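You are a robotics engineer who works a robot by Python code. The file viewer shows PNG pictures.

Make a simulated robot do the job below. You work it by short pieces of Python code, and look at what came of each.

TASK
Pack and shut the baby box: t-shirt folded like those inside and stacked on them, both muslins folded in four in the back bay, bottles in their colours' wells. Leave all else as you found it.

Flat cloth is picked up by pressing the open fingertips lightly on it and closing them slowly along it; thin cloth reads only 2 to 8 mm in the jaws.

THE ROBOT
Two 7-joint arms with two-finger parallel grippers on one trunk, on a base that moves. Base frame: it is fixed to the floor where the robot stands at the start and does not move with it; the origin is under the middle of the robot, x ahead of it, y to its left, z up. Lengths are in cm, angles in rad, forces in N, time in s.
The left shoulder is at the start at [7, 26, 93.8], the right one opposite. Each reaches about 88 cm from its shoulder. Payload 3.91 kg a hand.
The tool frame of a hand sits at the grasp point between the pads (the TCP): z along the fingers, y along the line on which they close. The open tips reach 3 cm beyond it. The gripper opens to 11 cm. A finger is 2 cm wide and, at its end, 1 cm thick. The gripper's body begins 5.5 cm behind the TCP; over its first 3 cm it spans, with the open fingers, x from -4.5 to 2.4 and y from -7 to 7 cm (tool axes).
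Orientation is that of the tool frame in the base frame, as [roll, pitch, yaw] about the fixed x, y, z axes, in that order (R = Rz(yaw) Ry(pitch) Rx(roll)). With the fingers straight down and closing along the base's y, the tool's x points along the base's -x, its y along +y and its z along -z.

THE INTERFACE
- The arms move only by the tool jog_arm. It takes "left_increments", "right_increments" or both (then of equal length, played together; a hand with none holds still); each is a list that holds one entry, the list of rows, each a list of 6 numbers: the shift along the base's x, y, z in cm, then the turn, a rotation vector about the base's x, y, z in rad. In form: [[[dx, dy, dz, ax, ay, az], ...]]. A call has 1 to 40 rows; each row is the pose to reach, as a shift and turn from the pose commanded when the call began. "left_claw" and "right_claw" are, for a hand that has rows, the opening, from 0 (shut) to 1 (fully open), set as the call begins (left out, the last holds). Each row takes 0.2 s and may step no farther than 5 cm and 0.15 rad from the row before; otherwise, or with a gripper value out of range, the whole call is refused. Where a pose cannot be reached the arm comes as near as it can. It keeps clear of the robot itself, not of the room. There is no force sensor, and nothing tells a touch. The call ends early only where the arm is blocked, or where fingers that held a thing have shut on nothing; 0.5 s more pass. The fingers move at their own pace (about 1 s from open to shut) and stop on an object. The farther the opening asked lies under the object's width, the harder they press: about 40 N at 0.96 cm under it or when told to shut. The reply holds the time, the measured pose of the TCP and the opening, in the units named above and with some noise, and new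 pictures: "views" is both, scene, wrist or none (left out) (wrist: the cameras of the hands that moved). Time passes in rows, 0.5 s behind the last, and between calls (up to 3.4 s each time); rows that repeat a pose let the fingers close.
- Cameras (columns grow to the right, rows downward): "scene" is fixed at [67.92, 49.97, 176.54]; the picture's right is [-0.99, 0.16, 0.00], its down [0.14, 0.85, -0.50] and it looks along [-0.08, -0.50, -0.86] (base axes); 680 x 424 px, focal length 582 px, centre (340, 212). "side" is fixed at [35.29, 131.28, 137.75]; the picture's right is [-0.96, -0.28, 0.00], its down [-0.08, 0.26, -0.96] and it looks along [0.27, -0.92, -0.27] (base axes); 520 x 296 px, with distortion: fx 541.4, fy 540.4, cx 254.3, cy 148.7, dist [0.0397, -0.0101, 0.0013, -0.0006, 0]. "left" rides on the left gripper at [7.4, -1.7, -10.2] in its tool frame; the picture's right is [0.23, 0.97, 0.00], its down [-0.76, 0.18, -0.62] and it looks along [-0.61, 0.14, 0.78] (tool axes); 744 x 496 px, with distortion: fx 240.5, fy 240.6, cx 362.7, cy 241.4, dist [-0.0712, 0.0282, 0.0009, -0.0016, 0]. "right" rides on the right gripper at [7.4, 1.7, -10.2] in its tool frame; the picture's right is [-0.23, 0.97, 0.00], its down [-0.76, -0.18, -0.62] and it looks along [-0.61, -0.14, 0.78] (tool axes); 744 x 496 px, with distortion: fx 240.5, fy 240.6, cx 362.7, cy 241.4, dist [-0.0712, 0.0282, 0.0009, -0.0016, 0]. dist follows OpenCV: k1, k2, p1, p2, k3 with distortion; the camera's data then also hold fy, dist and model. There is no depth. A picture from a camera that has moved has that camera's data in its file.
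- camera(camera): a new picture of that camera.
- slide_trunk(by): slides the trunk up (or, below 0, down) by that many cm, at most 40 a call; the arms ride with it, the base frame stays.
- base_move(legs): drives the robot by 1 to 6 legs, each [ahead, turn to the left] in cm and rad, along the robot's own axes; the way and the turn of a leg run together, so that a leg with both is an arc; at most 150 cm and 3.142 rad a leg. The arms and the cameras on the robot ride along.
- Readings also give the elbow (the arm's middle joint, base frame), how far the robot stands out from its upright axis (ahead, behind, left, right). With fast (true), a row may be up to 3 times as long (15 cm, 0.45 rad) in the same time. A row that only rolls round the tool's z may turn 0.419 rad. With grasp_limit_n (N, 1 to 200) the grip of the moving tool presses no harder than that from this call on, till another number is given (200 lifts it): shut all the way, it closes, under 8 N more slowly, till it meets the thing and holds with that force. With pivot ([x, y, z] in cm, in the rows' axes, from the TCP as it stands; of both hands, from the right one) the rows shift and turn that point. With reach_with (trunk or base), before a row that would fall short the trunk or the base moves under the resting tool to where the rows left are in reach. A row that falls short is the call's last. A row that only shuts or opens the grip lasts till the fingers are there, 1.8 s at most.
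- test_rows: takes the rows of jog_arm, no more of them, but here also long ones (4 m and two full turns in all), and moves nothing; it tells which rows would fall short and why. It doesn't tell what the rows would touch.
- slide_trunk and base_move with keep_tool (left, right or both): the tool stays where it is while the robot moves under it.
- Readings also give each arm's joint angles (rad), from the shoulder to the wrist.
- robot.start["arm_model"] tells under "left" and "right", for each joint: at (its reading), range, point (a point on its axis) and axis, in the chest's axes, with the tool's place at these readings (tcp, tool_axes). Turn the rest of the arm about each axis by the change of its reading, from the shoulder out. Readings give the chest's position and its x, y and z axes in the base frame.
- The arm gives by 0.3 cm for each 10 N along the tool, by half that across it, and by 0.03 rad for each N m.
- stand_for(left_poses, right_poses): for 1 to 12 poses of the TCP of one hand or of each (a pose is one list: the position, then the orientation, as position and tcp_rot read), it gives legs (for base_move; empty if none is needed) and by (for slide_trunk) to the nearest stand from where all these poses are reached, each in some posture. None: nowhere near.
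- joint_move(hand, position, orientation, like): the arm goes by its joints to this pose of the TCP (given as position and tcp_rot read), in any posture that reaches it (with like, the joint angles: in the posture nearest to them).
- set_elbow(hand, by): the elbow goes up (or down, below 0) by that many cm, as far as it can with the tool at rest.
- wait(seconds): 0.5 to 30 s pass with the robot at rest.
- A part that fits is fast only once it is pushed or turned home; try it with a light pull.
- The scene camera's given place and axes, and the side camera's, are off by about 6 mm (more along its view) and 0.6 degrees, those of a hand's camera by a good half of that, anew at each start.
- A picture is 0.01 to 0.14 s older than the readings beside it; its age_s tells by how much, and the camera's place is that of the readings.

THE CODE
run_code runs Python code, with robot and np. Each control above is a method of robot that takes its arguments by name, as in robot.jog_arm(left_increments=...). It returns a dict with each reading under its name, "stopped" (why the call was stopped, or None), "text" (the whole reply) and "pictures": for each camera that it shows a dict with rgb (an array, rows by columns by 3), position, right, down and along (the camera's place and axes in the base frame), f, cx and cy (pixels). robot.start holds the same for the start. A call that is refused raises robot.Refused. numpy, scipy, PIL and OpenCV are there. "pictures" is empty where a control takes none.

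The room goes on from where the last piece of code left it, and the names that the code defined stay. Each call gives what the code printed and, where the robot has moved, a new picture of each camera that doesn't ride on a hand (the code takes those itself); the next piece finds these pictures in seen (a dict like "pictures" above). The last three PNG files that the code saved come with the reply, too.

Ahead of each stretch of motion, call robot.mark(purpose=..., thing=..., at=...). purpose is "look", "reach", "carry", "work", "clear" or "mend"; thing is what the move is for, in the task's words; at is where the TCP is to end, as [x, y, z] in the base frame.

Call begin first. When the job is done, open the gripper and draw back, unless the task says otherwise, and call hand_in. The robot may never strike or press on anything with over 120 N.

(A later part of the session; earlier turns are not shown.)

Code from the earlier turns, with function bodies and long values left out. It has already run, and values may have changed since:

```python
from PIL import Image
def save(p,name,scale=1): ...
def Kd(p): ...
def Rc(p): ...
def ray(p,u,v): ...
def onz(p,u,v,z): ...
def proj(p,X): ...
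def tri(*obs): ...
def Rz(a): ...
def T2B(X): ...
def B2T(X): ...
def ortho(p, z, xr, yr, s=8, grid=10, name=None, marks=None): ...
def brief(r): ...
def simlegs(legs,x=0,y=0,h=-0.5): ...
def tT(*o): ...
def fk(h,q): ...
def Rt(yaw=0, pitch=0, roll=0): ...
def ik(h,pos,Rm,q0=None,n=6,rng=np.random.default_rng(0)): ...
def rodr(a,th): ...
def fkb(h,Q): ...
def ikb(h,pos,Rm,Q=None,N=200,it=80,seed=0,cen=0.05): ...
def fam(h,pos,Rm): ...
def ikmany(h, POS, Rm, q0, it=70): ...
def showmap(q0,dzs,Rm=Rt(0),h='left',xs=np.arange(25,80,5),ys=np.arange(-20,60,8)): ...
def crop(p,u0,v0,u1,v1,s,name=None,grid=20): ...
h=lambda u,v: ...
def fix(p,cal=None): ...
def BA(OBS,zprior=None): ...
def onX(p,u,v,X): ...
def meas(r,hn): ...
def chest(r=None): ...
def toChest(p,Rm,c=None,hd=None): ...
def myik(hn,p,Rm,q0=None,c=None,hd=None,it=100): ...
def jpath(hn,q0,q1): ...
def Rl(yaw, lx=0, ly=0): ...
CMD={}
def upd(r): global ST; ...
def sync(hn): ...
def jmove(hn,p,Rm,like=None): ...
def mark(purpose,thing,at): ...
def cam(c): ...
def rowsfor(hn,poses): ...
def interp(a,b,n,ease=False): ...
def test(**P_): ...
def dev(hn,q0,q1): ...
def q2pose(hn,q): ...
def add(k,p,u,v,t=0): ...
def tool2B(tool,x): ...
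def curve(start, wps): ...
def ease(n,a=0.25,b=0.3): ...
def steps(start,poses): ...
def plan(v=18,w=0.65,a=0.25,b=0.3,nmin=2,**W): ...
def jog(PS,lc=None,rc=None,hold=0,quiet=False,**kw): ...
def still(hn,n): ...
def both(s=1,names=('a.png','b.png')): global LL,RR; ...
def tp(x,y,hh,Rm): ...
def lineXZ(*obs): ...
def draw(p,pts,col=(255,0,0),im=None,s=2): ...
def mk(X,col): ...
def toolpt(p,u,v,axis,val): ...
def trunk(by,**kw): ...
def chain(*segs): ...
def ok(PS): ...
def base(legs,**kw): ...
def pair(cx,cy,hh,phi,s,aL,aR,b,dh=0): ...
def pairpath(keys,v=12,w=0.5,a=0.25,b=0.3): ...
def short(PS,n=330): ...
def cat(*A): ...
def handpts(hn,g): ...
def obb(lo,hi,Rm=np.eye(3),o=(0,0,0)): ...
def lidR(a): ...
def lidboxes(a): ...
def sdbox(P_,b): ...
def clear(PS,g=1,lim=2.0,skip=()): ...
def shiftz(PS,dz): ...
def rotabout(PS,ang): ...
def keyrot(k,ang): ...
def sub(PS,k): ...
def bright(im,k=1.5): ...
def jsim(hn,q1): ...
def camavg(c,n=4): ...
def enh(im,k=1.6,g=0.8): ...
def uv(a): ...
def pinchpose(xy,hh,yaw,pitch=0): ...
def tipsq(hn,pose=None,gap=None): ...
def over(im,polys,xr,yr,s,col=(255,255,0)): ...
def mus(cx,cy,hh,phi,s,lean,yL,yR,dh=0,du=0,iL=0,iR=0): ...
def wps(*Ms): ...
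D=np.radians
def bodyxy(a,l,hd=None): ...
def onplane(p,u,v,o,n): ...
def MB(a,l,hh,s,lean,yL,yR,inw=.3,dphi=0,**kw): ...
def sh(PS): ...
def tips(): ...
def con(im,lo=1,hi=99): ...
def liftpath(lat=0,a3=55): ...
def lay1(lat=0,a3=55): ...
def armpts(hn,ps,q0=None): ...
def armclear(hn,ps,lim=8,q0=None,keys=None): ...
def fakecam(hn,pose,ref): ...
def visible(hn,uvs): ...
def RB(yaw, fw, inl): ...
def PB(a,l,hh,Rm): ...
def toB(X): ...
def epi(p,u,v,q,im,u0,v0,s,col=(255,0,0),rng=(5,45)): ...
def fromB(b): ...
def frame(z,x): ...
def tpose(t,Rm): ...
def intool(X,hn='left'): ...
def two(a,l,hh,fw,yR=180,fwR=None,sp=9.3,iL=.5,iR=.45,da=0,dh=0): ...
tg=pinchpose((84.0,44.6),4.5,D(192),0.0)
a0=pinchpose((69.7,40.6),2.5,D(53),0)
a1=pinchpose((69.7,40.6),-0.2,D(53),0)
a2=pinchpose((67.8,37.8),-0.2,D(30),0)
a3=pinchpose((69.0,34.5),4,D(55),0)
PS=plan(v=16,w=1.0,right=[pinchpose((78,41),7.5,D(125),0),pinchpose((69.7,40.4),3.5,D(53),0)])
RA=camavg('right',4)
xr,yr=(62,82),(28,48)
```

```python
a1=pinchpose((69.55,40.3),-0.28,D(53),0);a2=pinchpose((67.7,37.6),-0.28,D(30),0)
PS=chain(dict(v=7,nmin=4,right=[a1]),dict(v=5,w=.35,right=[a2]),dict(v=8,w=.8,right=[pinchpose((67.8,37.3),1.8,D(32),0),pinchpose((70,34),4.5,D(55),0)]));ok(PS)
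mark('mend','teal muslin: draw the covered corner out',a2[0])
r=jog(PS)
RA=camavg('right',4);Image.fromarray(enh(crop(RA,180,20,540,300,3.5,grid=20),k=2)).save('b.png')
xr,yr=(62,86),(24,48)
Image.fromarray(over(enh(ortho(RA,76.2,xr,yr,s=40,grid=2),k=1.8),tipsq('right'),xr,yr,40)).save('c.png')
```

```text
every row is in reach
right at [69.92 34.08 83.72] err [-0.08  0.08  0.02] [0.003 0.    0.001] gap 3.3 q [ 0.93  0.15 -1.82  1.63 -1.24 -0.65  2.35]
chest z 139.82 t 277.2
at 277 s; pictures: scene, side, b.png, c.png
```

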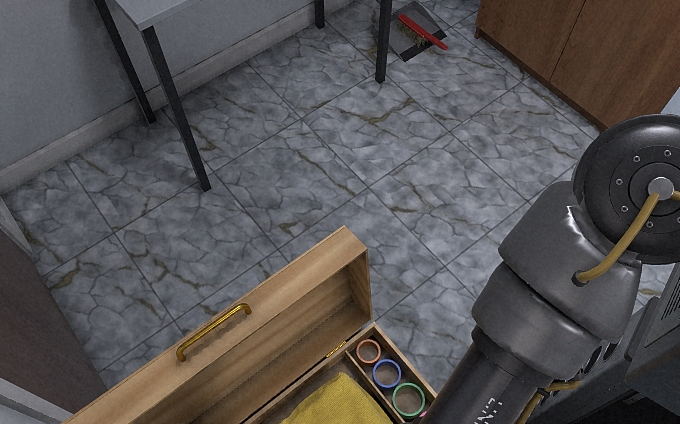

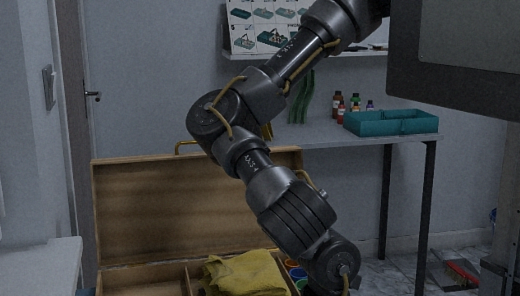

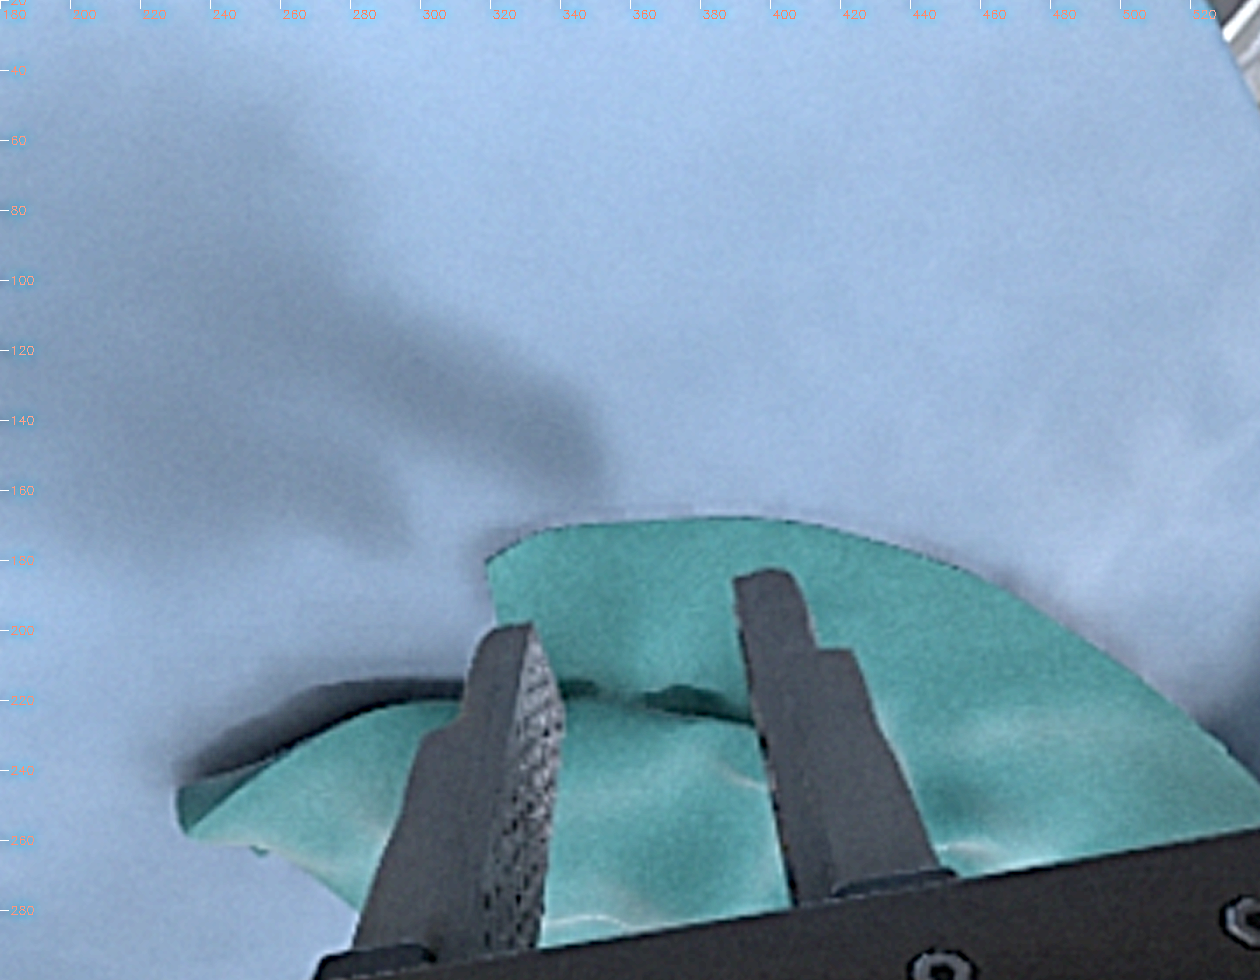

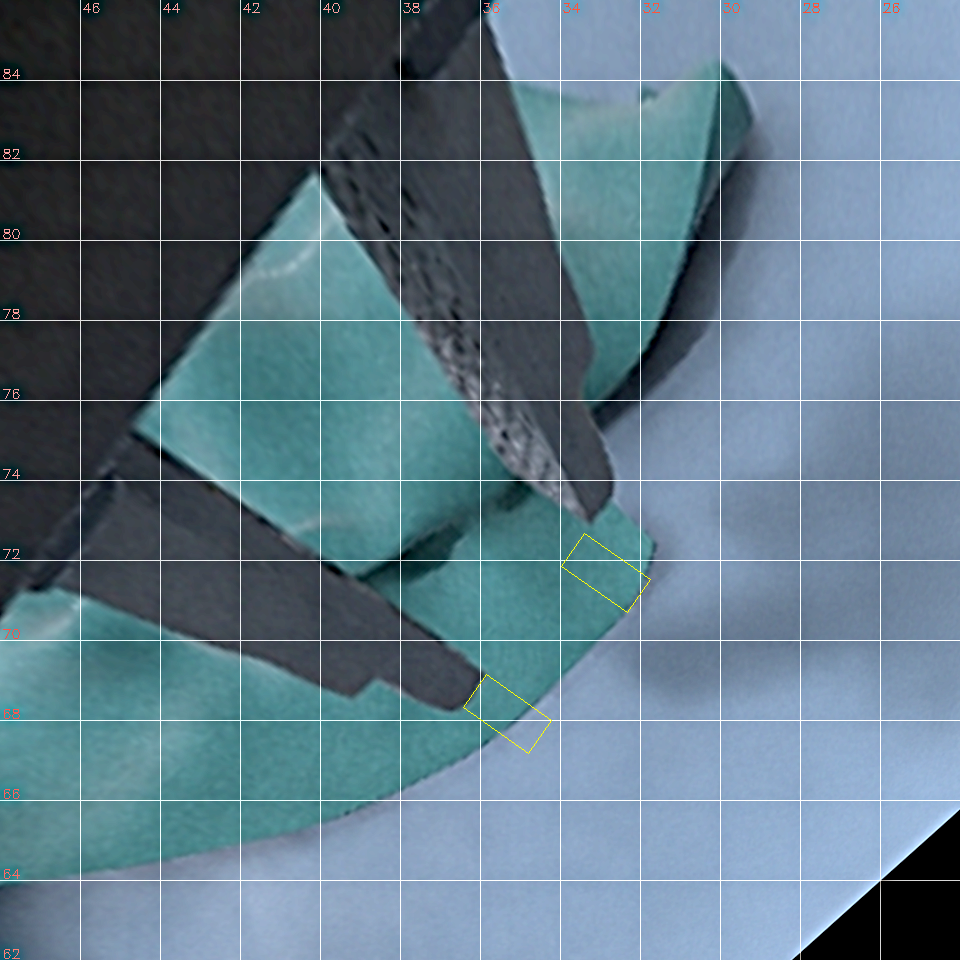

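```python
cp=(70.7,33.85);tg=pinchpose(cp,-0.42,D(59),0)
PS=plan(v=7,nmin=5,right=[pinchpose((70.5,33.7),1.3,D(59),0),tg]);ok(PS)
mark('mend','teal muslin: pinch the neighbouring corner',tg[0])
r=jog(PS,rc=2.9)
r=jog({'right':[CMD['right']]*9},rc=0,grasp_limit_n=7.9)
RA=camavg('right',3);Image.fromarray(enh(crop(RA,230,90,500,290,4,grid=20),k=2)).save('b.png')
```

```text
every row is in reach
right at [70.62 33.95 79.15] err [-0.08  0.1   0.37] [-0.003 -0.    -0.001] gap 2.88 q [ 0.88  0.14 -1.86  1.46 -1.09 -0.64  2.1 ]
chest z 139.85 t 278.4
right at [70.67 33.99 79.15] err [-0.03  0.14  0.37] [0.003 0.    0.005] gap 0.0 q [ 0.88  0.15 -1.86  1.46 -1.08 -0.64  2.09]
chest z 139.83 t 282.4
at 282 s; pictures: scene, side, b.png
```

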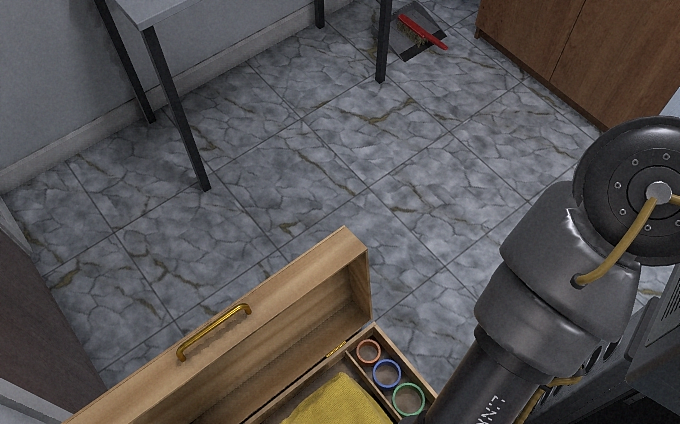

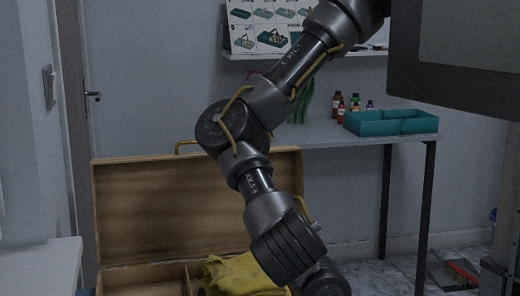

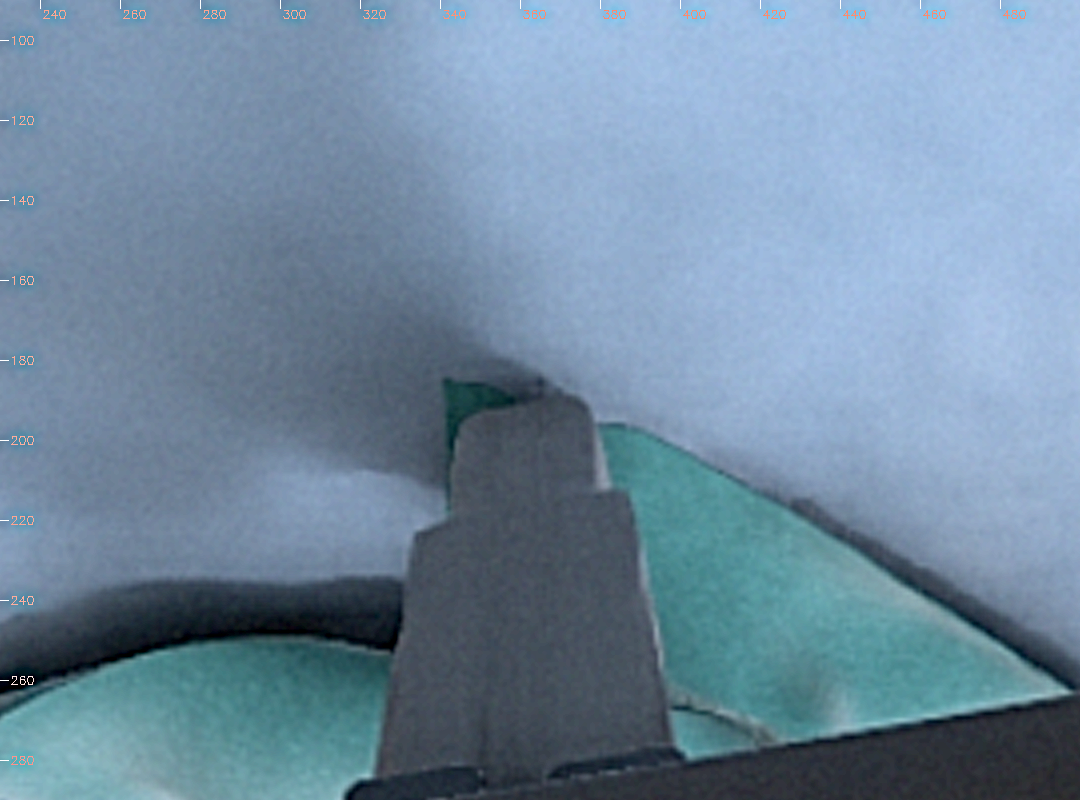

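```python
p,Rm=CMD['right']
tg=pinchpose((68.9,35.4),2.0,D(52),0)
PS=plan(v=8,nmin=4,right=[(p+np.array([0,0,1.4]),Rm),tg]);PS={'right':PS['right'][:1]+PS['right']}
mark('mend','teal muslin: pinch the neighbouring corner',tg[0])
r=jog({'right':PS['right'][1:3]})
r=jog({'right':PS['right'][3:]},rc=4.2,grasp_limit_n=20)
RA=camavg('right',4);Image.fromarray(enh(crop(RA,230,90,500,290,4,grid=20),k=2)).save('b.png')
xr,yr=(62,80),(26,44)
Image.fromarray(over(enh(ortho(RA,76.2,xr,yr,s=50,grid=2),k=1.8),tipsq('right'),xr,yr,50)).save('c.png')
```

```text
right at [70.53 34.02 80.59] err [-0.03  0.05  0.03] [ 0.001  0.001 -0.001] gap 0.0 q [ 0.89  0.15 -1.83  1.51 -1.14 -0.65  2.17]
chest z 139.82 t 283.2
right at [68.83 35.46 81.25] err [-0.07  0.06  0.05] [ 0.004  0.002 -0.001] gap 4.26 q [ 0.88  0.11 -1.82  1.52 -1.19 -0.67  2.33]
chest z 139.77 t 284.1
at 284 s; pictures: scene, side, b.png, c.png
```

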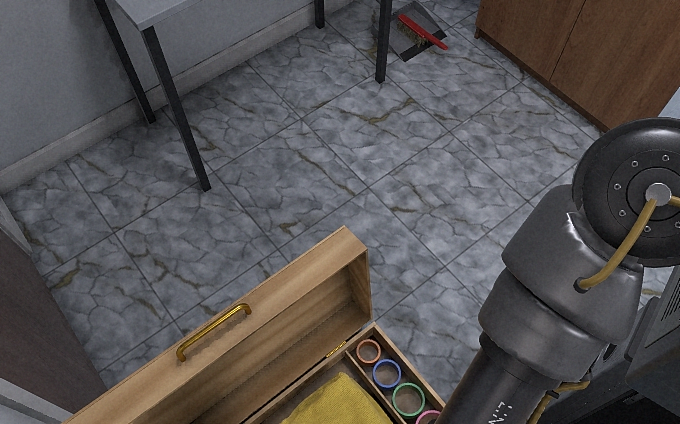

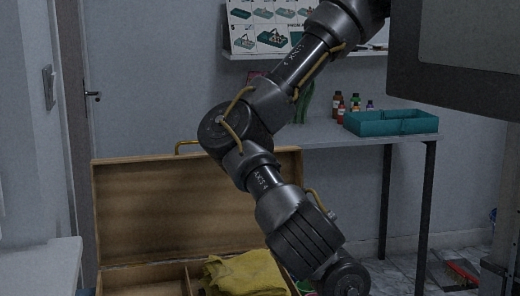

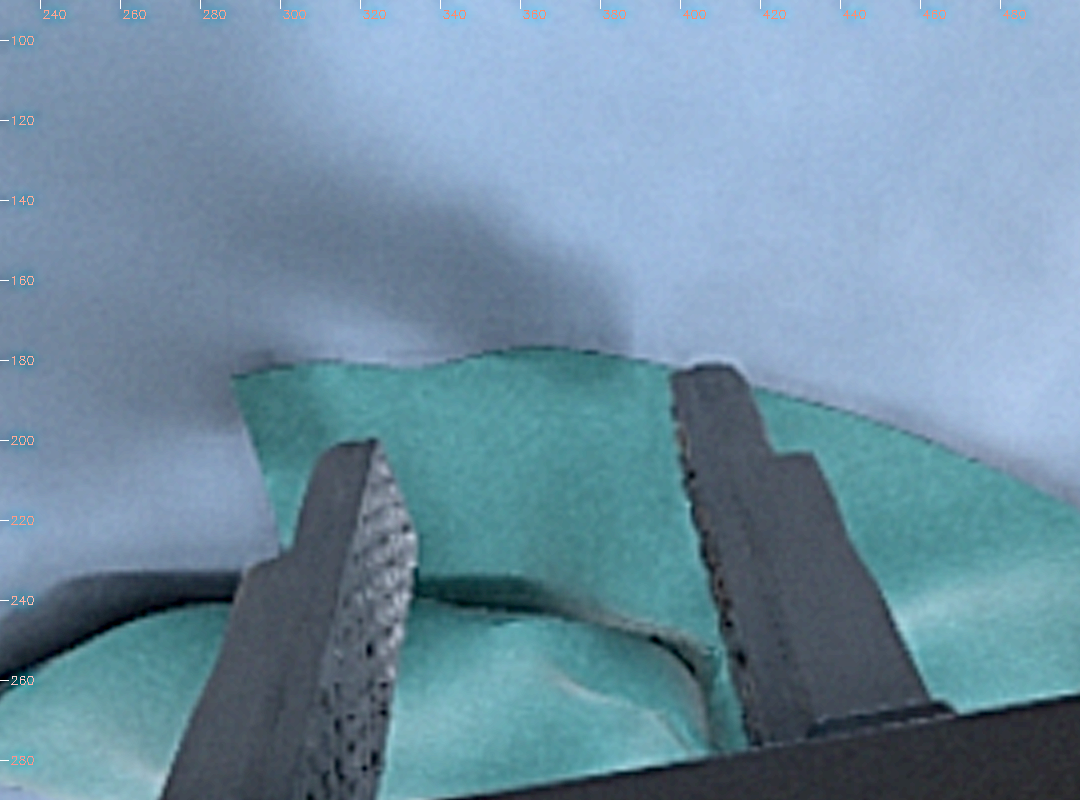

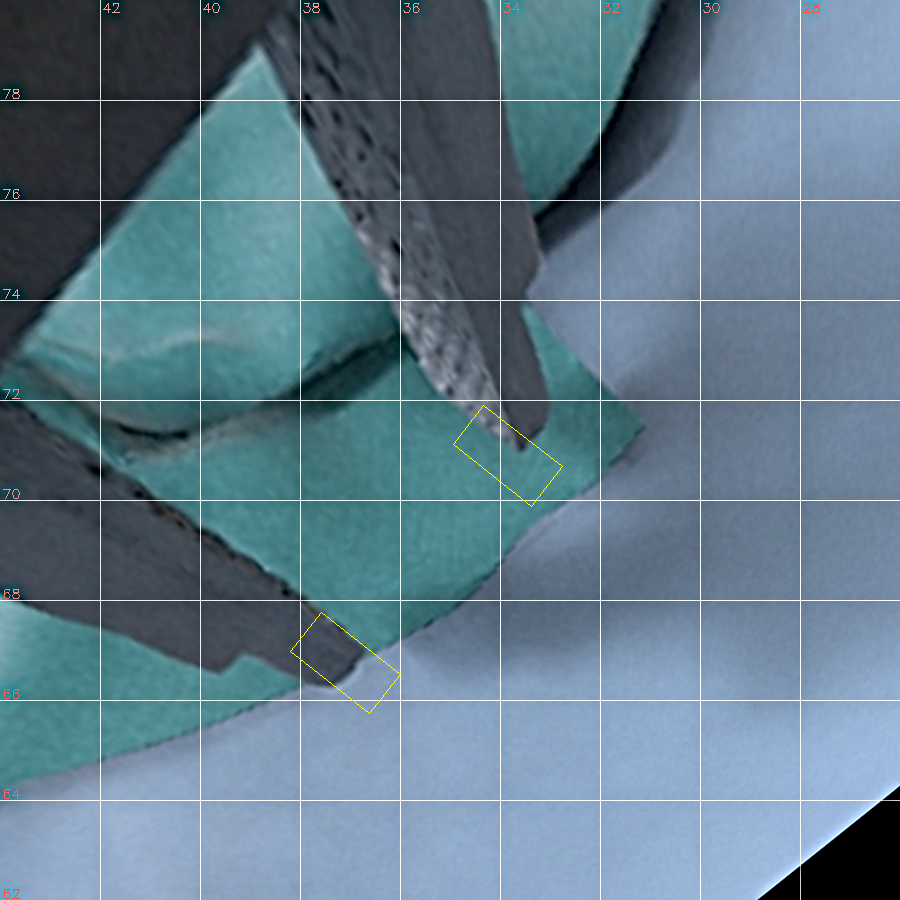

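```python
cp=(70.35,35.0);tg=pinchpose(cp,-0.48,D(33),0)
PS=plan(v=7,nmin=5,right=[pinchpose((70.2,35.0),1.2,D(35),0),tg]);ok(PS)
mark('mend','teal muslin: pinch the neighbouring corner',tg[0])
r=jog(PS)
RA0=cam('right')
r=jog({'right':[CMD['right']]*3},rc=2.9,grasp_limit_n=7.9)
RA=cam('right')
Image.fromarray(enh(np.vstack([crop(RA0,270,150,470,260,5),crop(RA,270,150,470,260,5)]),k=2)).save('b.png')
```

```text
every row is in reach
right at [70.34 35.09 79.14] err [-0.01  0.09  0.42] [-0.002  0.001  0.001] gap 4.26 q [ 0.82  0.13 -1.75  1.42 -1.15 -0.69  2.5 ]
chest z 139.79 t 285.6
right at [70.32 35.15 79.14] err [-0.03  0.15  0.42] [ 0.    -0.003 -0.002] gap 2.75 q [ 0.82  0.13 -1.75  1.42 -1.15 -0.7   2.5 ]
chest z 139.77 t 287.3
at 287 s; pictures: scene, side, b.png
```

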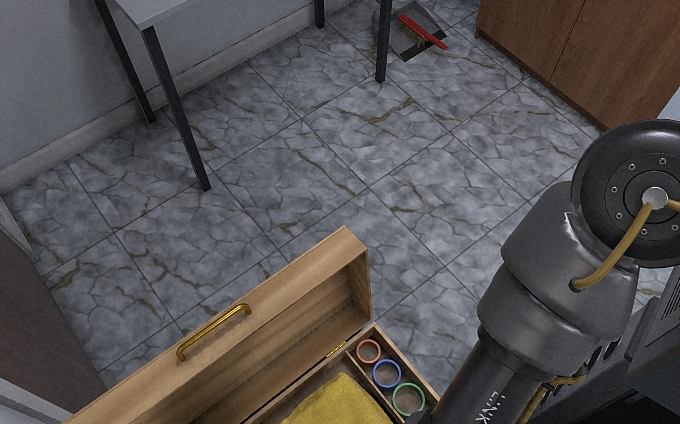

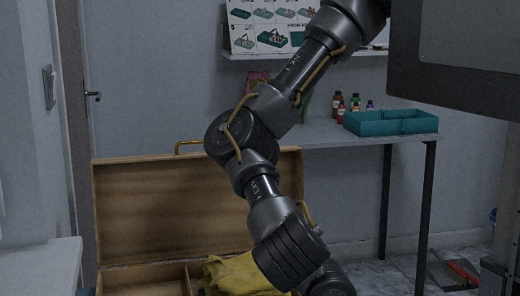

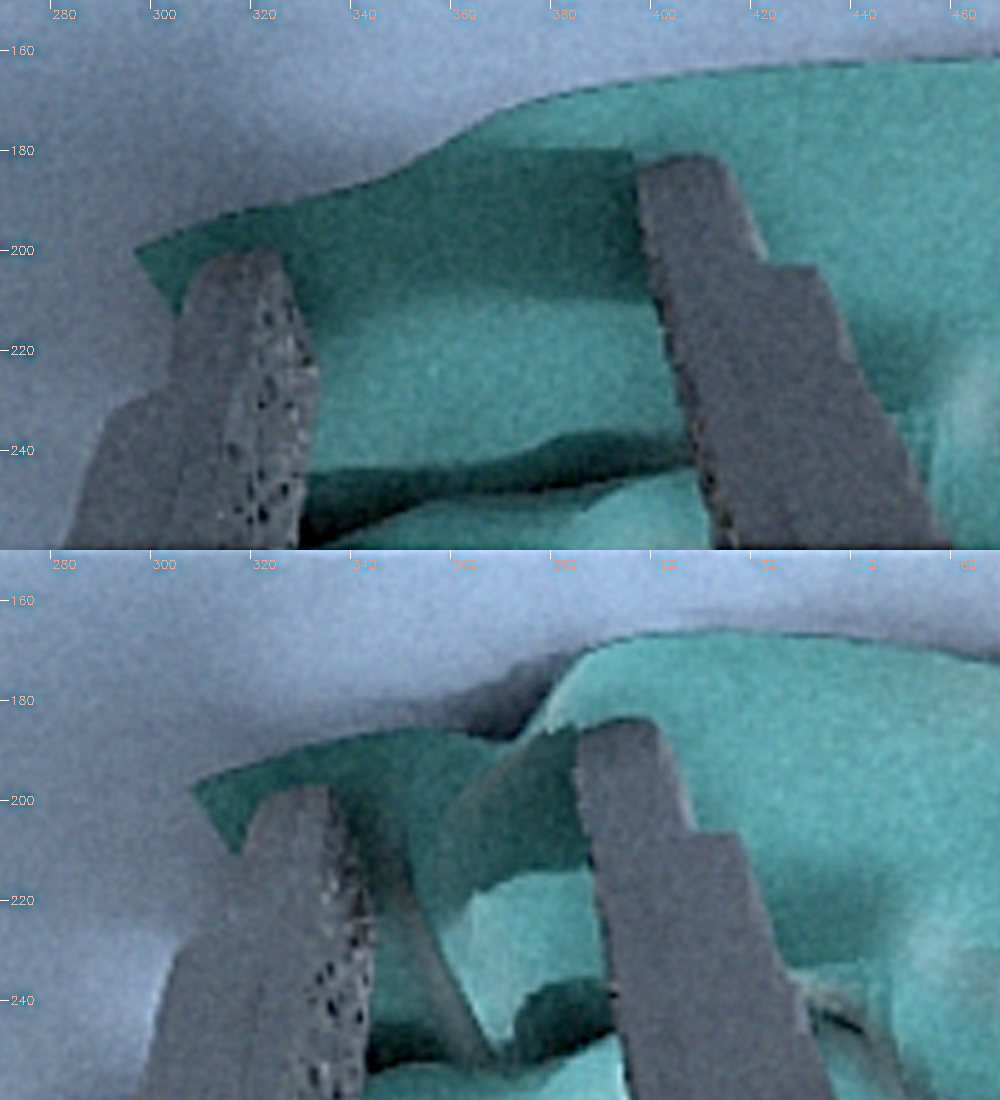

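```python
p,Rm=CMD['right'];d=np.array([-.54,.84,0])
r=jog({'right':[(p+d*0.6*s+np.array([0,0,.15*s]),Rm) for s in np.linspace(.1,1,9)]},rc=0,grasp_limit_n=7.9)
RA=cam('right');Image.fromarray(enh(crop(RA,230,90,560,290,4,grid=20),k=2)).save('b.png')
tl,tr=tips();print(tl,tr,toB(tl),toB(tr),np.linalg.norm(tl-tr))
```

```text
right at [70.01 35.75 79.17] err [-0.02  0.25  0.3 ] [ 0.002  0.004 -0.   ] gap 0.35 q [ 0.82  0.11 -1.77  1.41 -1.14 -0.68  2.51]
chest z 139.86 t 291.2
[65.19741858 54.51650818 78.6       ] [70.026 35.504 75.87 ] [34.6 14.8  2.4] [33.6 -4.8 -0.3] 19.805139886805268
at 291 s; pictures: scene, side, b.png
```

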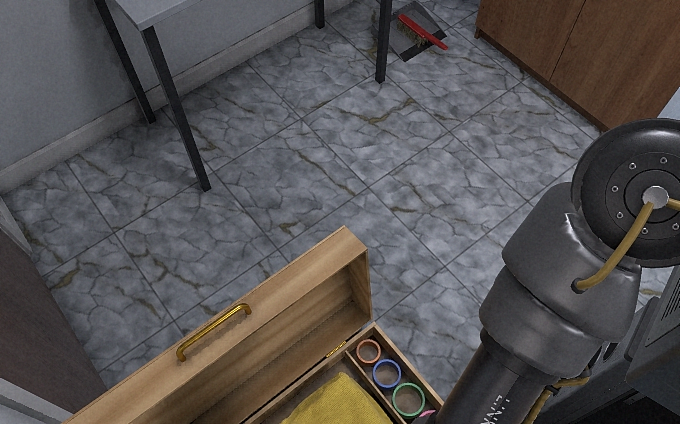

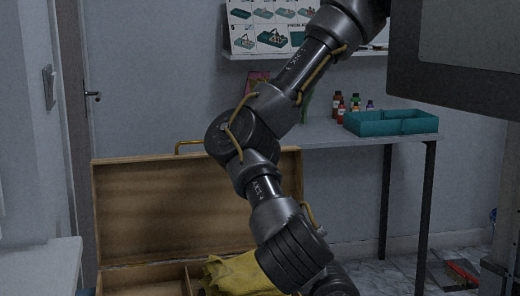

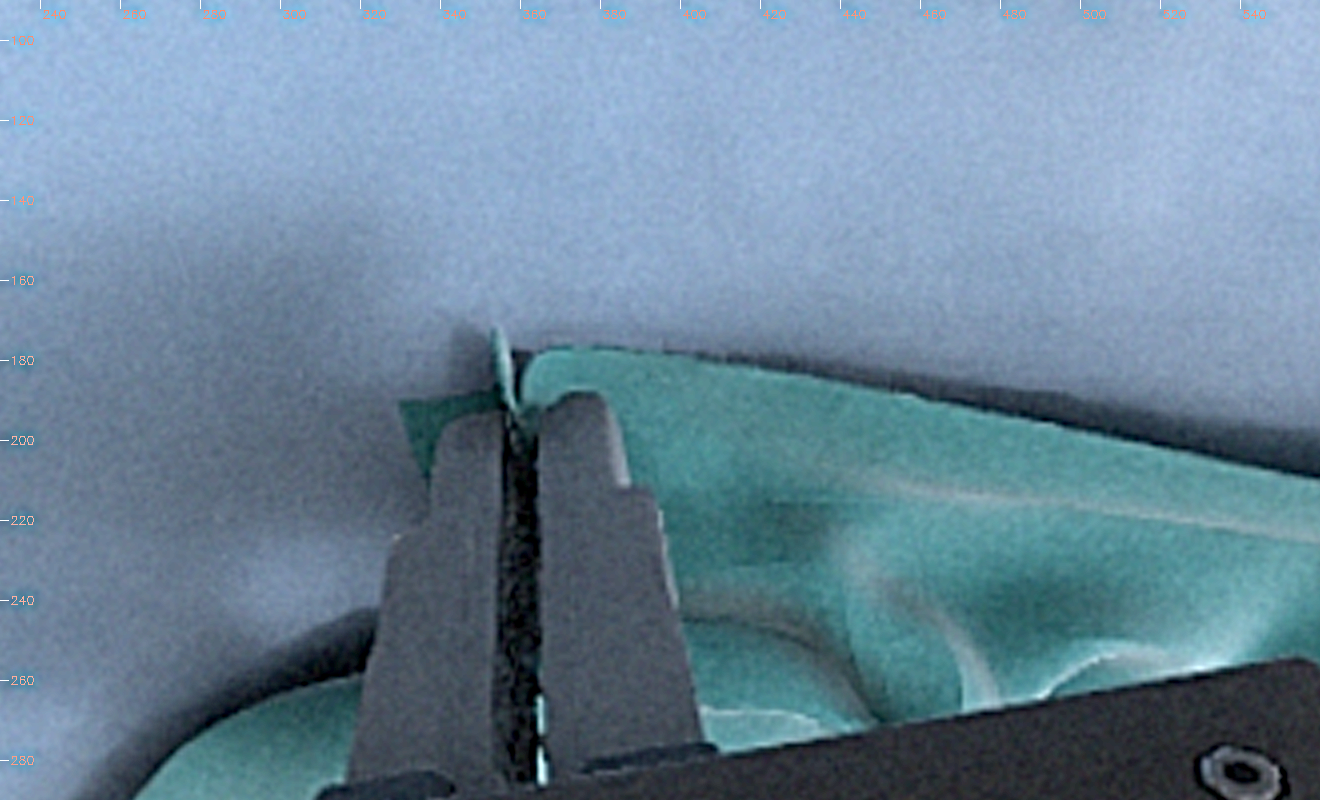

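```python
def mir(a,l,hh,fwL,fwR,iL=.45,iR=.35,yR=0,s=9.7,dphi=0,dh=0):
    d=s*np.array([-np.sin(dphi),np.cos(dphi)])
    return dict(left=PB(a+d[0],l+d[1],hh+dh,Rz(dphi)@RB(-90,fwL,-iL)),right=PB(a-d[0],l-d[1],hh,Rz(dphi)@RB(yR,fwR,iR)))
for a0 in (38,41):
  for fl in (.4,.6):
    s1=dict(v=14,w=.6,**wps(mir(35.5,4,8,.7,0,iR=.15,yR=10,dh=.5),mir(a0-1,1,19,fl+.05,0,iR=.3,yR=3),mir(a0,0,27.5,fl,0.05)))
    s2=dict(v=12,w=.6,**wps(mir(a0+3,0,23,fl,0.0),mir(a0+9.5,0,17,fl,0),mir(a0+16,0,9.5,fl,0)))
    s3=dict(v=10,w=.6,**wps(mir(a0+11,0,7,.6,0),mir(a0+5,0,2,.75,0,iR=.2)))
    print(a0,fl,sh(chain(s1)),'|',sh(chain(s1,s2,s3)));clear(chain(s1,s2,s3),.2)
```

```text
38 0.4 r r11 joint 5, 7 at its end (1 is at the shoulder) | r r11 joint 5, 7 at its end (1 is at the shoulder)
clear: {}
38 0.6 r r11 joint 5, 7 at its end (1 is at the shoulder) | r r11 joint 5, 7 at its end (1 is at the shoulder)
clear: {}
41 0.4 r r14 joint 5, 7 at its end (1 is at the shoulder) | r r14 joint 5, 7 at its end (1 is at the shoulder)
clear: {}
41 0.6 r r14 joint 5, 7 at its end (1 is at the shoulder) | r r14 joint 5, 7 at its end (1 is at the shoulder)
clear: {}
at 291 s; pictures: scene, side
```

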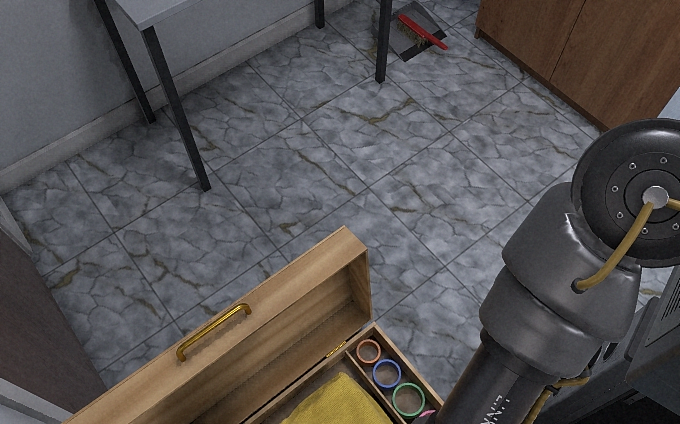

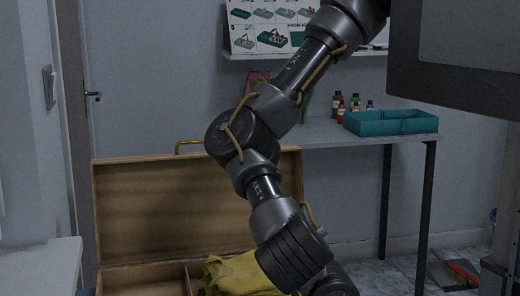

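```python
for a0 in (39,):
  for yR,iR,fR in ((12,.4,0),(12,.5,0),(18,.4,0),(10,.45,.2),(10,.45,-.15)):
    fl=.5;k=dict(yR=yR,iR=iR)
    s1=dict(v=14,w=.6,**wps(mir(35.5,4,8,.7,0,iR=iR*.6,yR=15,dh=.5),mir(a0-1,1,19,fl+.05,fR,**k),mir(a0,0,27.5,fl,fR,**k)))
    s2=dict(v=12,w=.6,**wps(mir(a0+3,0,23,fl,fR,**k),mir(a0+9.5,0,17,fl,0,**k),mir(a0+16,0,9.5,fl,0,yR=5,iR=.35)))
    s3=dict(v=10,w=.6,**wps(mir(a0+11,0,7,.6,0,yR=0,iR=.3),mir(a0+5,0,2,.75,0,iR=.15,yR=-5)))
    print(yR,iR,fR,sh(chain(s1)),'|',sh(chain(s1,s2,s3)))
```

```text
12 0.4 0 OK | OK
12 0.5 0 OK | OK
18 0.4 0 OK | OK
10 0.45 0.2 OK | OK
10 0.45 -0.15 OK | OK
at 291 s; pictures: scene, side
```

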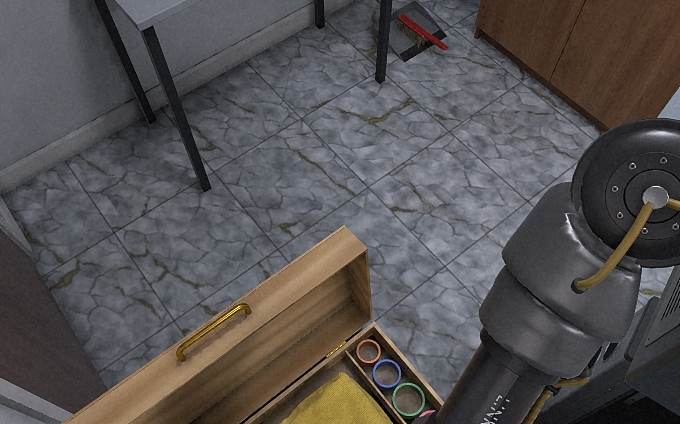

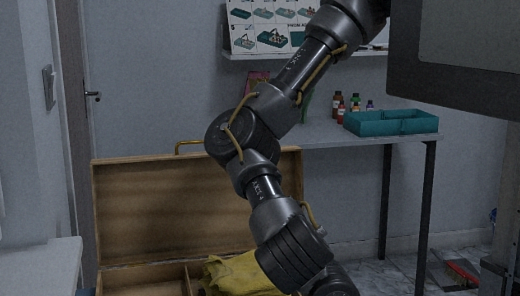

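```python
a0=39;k=dict(yR=10,iR=.45);fR=-.15;fl=.5
s1=dict(v=14,w=.6,**wps(mir(35.5,4,8,.7,0,iR=.27,yR=15,dh=.5),mir(a0-1,1,19,fl+.05,fR,**k),mir(a0,0,27.5,fl,fR,**k)))
PS=chain(s1);ok(PS)
mark('work','teal muslin: lift by two corners to hang it open',PS['left'][-1][0])
r=jog(PS,lc=0,rc=0,grasp_limit_n=20)
LA=cam('left');RA=cam('right')
save(LA,'a.png',1.6);save(RA,'b.png',1.6)
```

```text
every row is in reach
left at [ 69.31  51.88 106.02] err [-0.01  0.08 -0.05] [ 0.003 -0.004  0.003] gap 0.19 q [ 1.1   0.61 -1.55  2.47 -1.22 -0.98  1.43]
right at [ 77.36  31.33 106.41] err [-0.08  0.05  0.04] [ 0.002 -0.004  0.001] gap 0.22 q [ 1.2   0.61 -1.41  2.1  -1.24 -0.09  2.82]
chest z 139.86 t 294.4
at 296 s; pictures: scene, side, a.png, b.png
```

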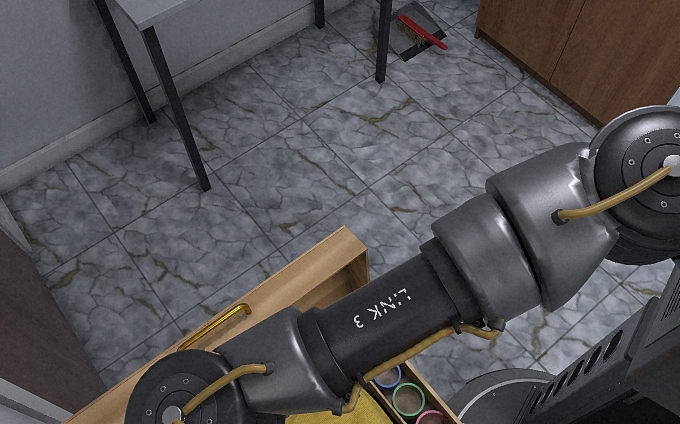

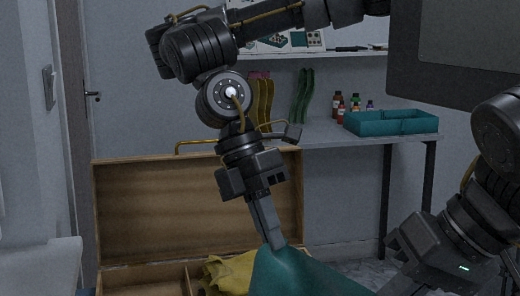

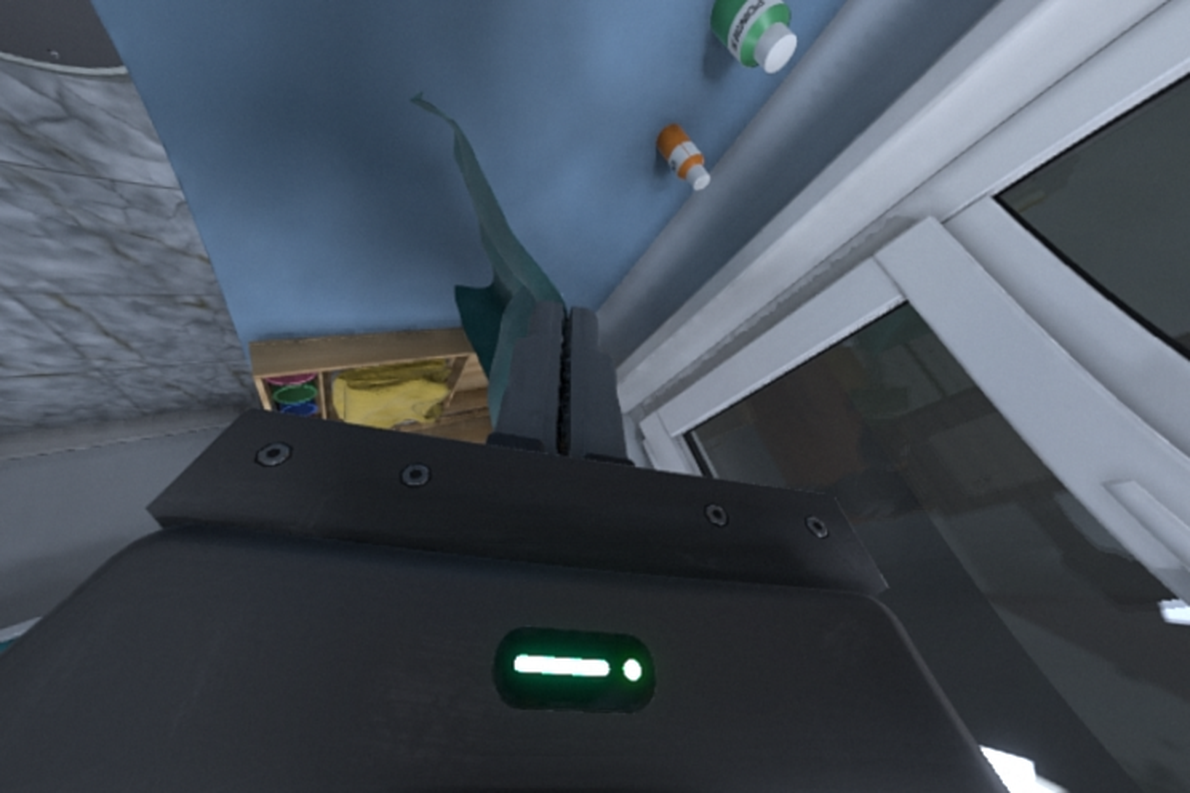

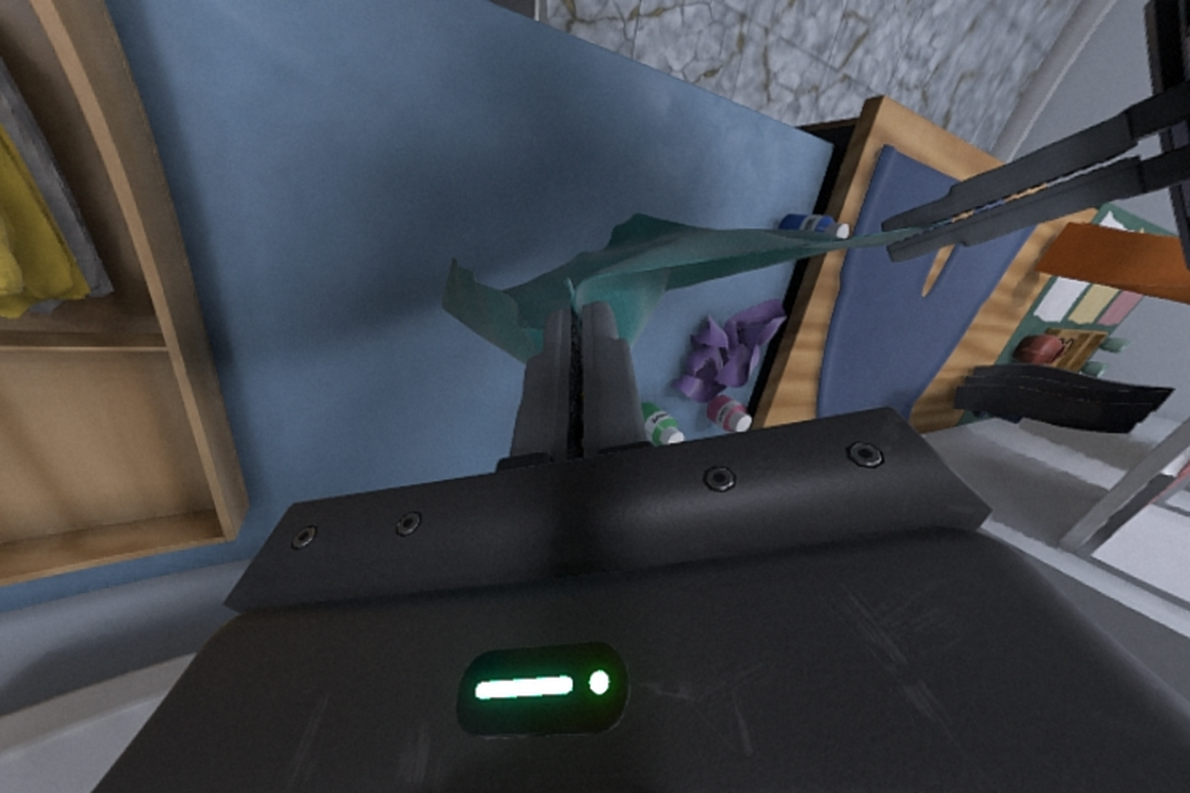

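```python
s2=dict(v=12,w=.6,**wps(mir(a0+3,0,23,fl,fR,**k),mir(a0+9.5,0,17,fl,-.1,**k),mir(a0+16,0,9.5,.45,-.1,yR=5,iR=.35)))
PS=chain(s2);ok(PS);clear(PS,.2)
mark('work','teal muslin: first fold',PS['left'][-1][0])
r=jog(PS)
LA=cam('left');RA=cam('right')
save(LA,'a.png',1.6);save(RA,'b.png',1.6)
xr,yr=(60,100),(20,65)
Image.fromarray(np.hstack([enh(ortho(LA,76.2,xr,yr,s=16,grid=5),k=1.8),enh(ortho(RA,76.2,xr,yr,s=16,grid=5),k=1.8)])).save('c.png')
```

```text
every row is in reach
clear: {}
left at [84.71 56.68 88.1 ] err [-0.06  0.08 -0.03] [-0.002 -0.005 -0.001] gap 0.19 q [ 0.75  0.54 -1.34  1.52 -0.53 -0.5   0.27]
right at [92.54 36.34 88.47] err [-0.05  0.08 -0.03] [ 0.002 -0.004  0.001] gap 0.22 q [ 1.09  0.25 -1.57  0.97 -1.06  0.03  2.13]
chest z 139.8 t 299.7
at 300 s; pictures: scene, side, a.png, b.png, c.png
```

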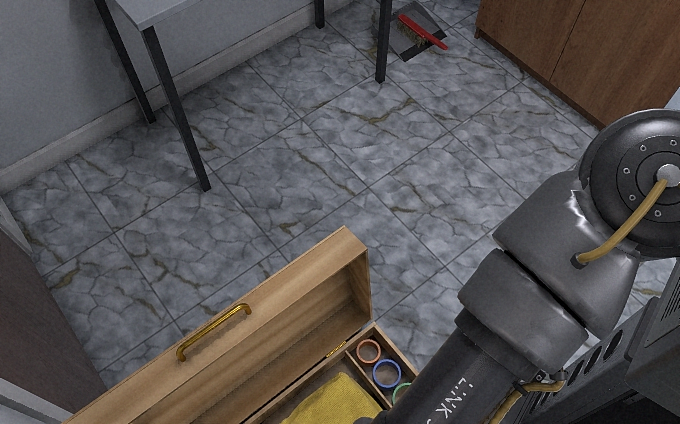

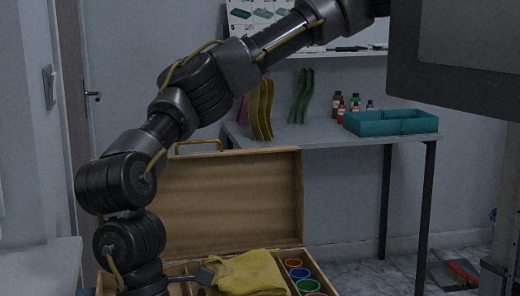

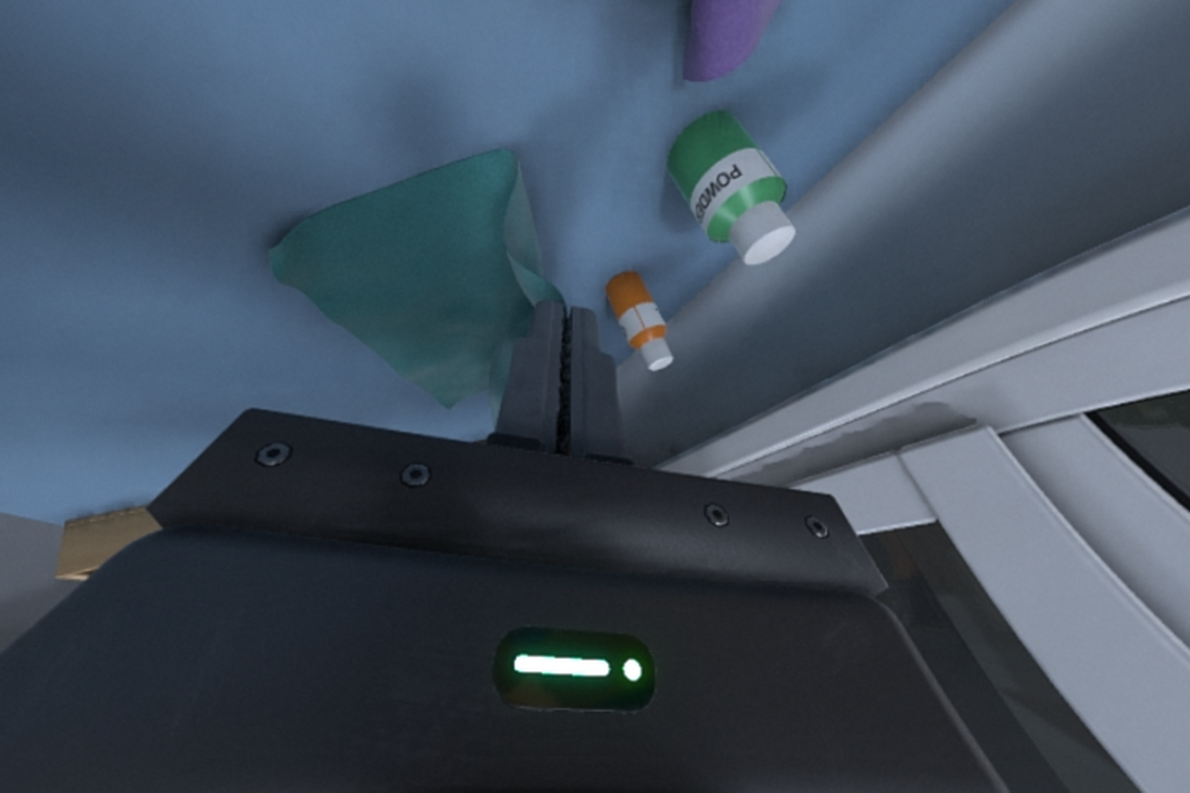

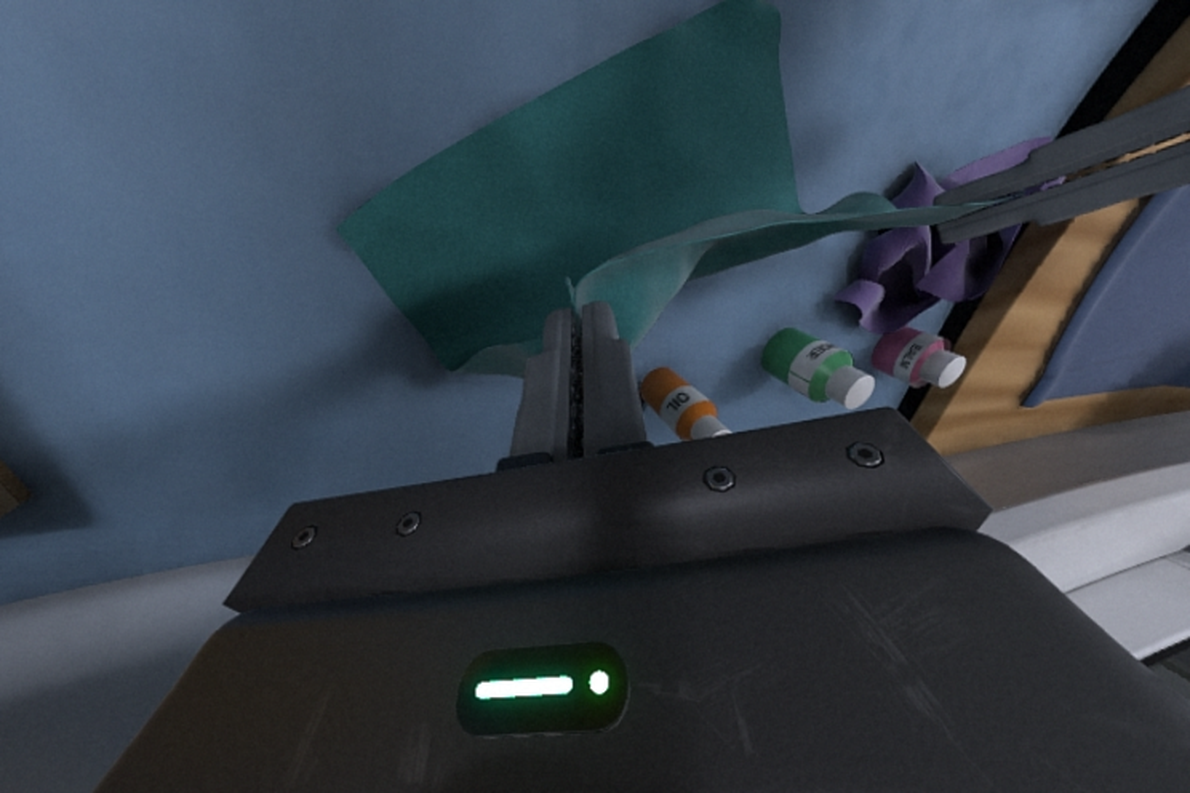

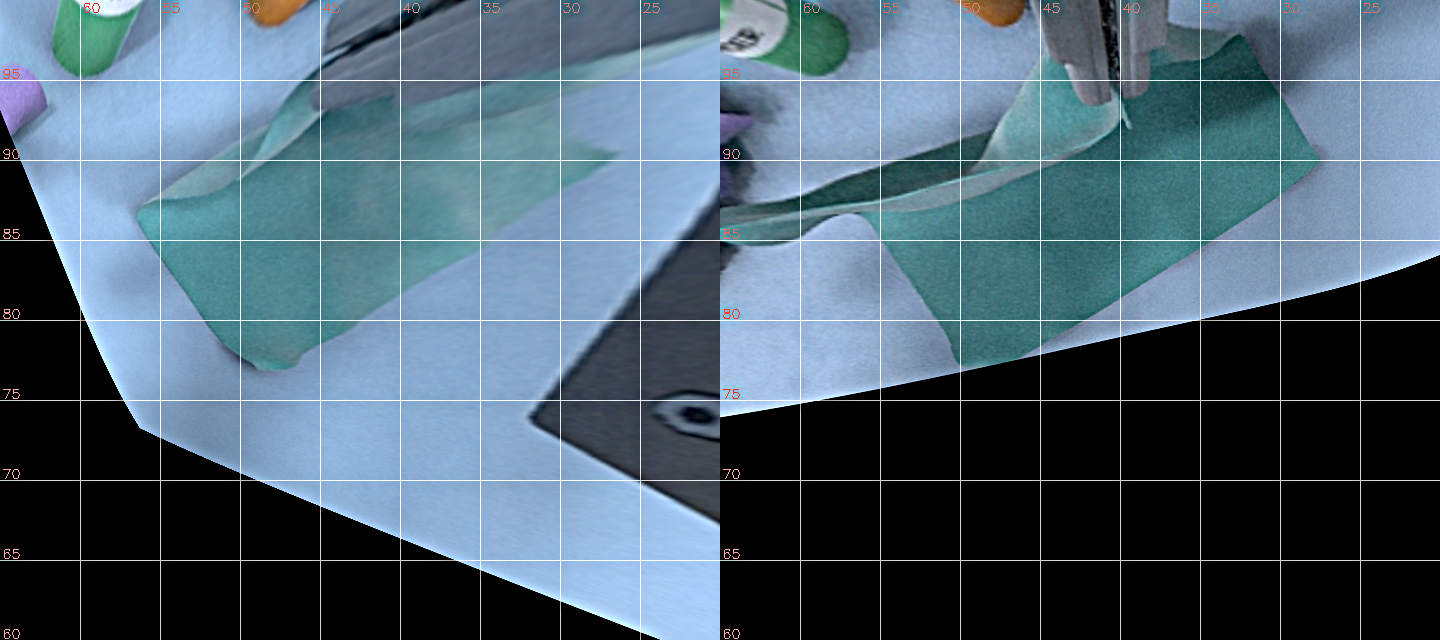

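```python
LA=camavg('left',8);RA=camavg('right',8)
Image.fromarray(np.hstack([enh(crop(LA,150,120,230,200,8,grid=20),k=2.2),enh(crop(RA,430,0,510,80,8,grid=20),k=2.2)])).save('a.png')
print(tT((LA,281,255),(RA,210.5,142.5)))
for u,v in ((210.5,142.5),(455,0),(487,7),(488,30),(499,128),(284,231)): print(B2T(onz(RA,u,v,76.15)).round(1))
```

```text
(array([90. , 27.7, 76.6]), [0.1, 0.1])
[89.9 27.5 76.2]
[77.5 46.7 76.2]
[77.2 50.1 76.2]
[78.6 50.8 76.2]
[86.2 55.8 76.2]
[97.8 32.7 76.2]
at 300 s; pictures: a.png
```

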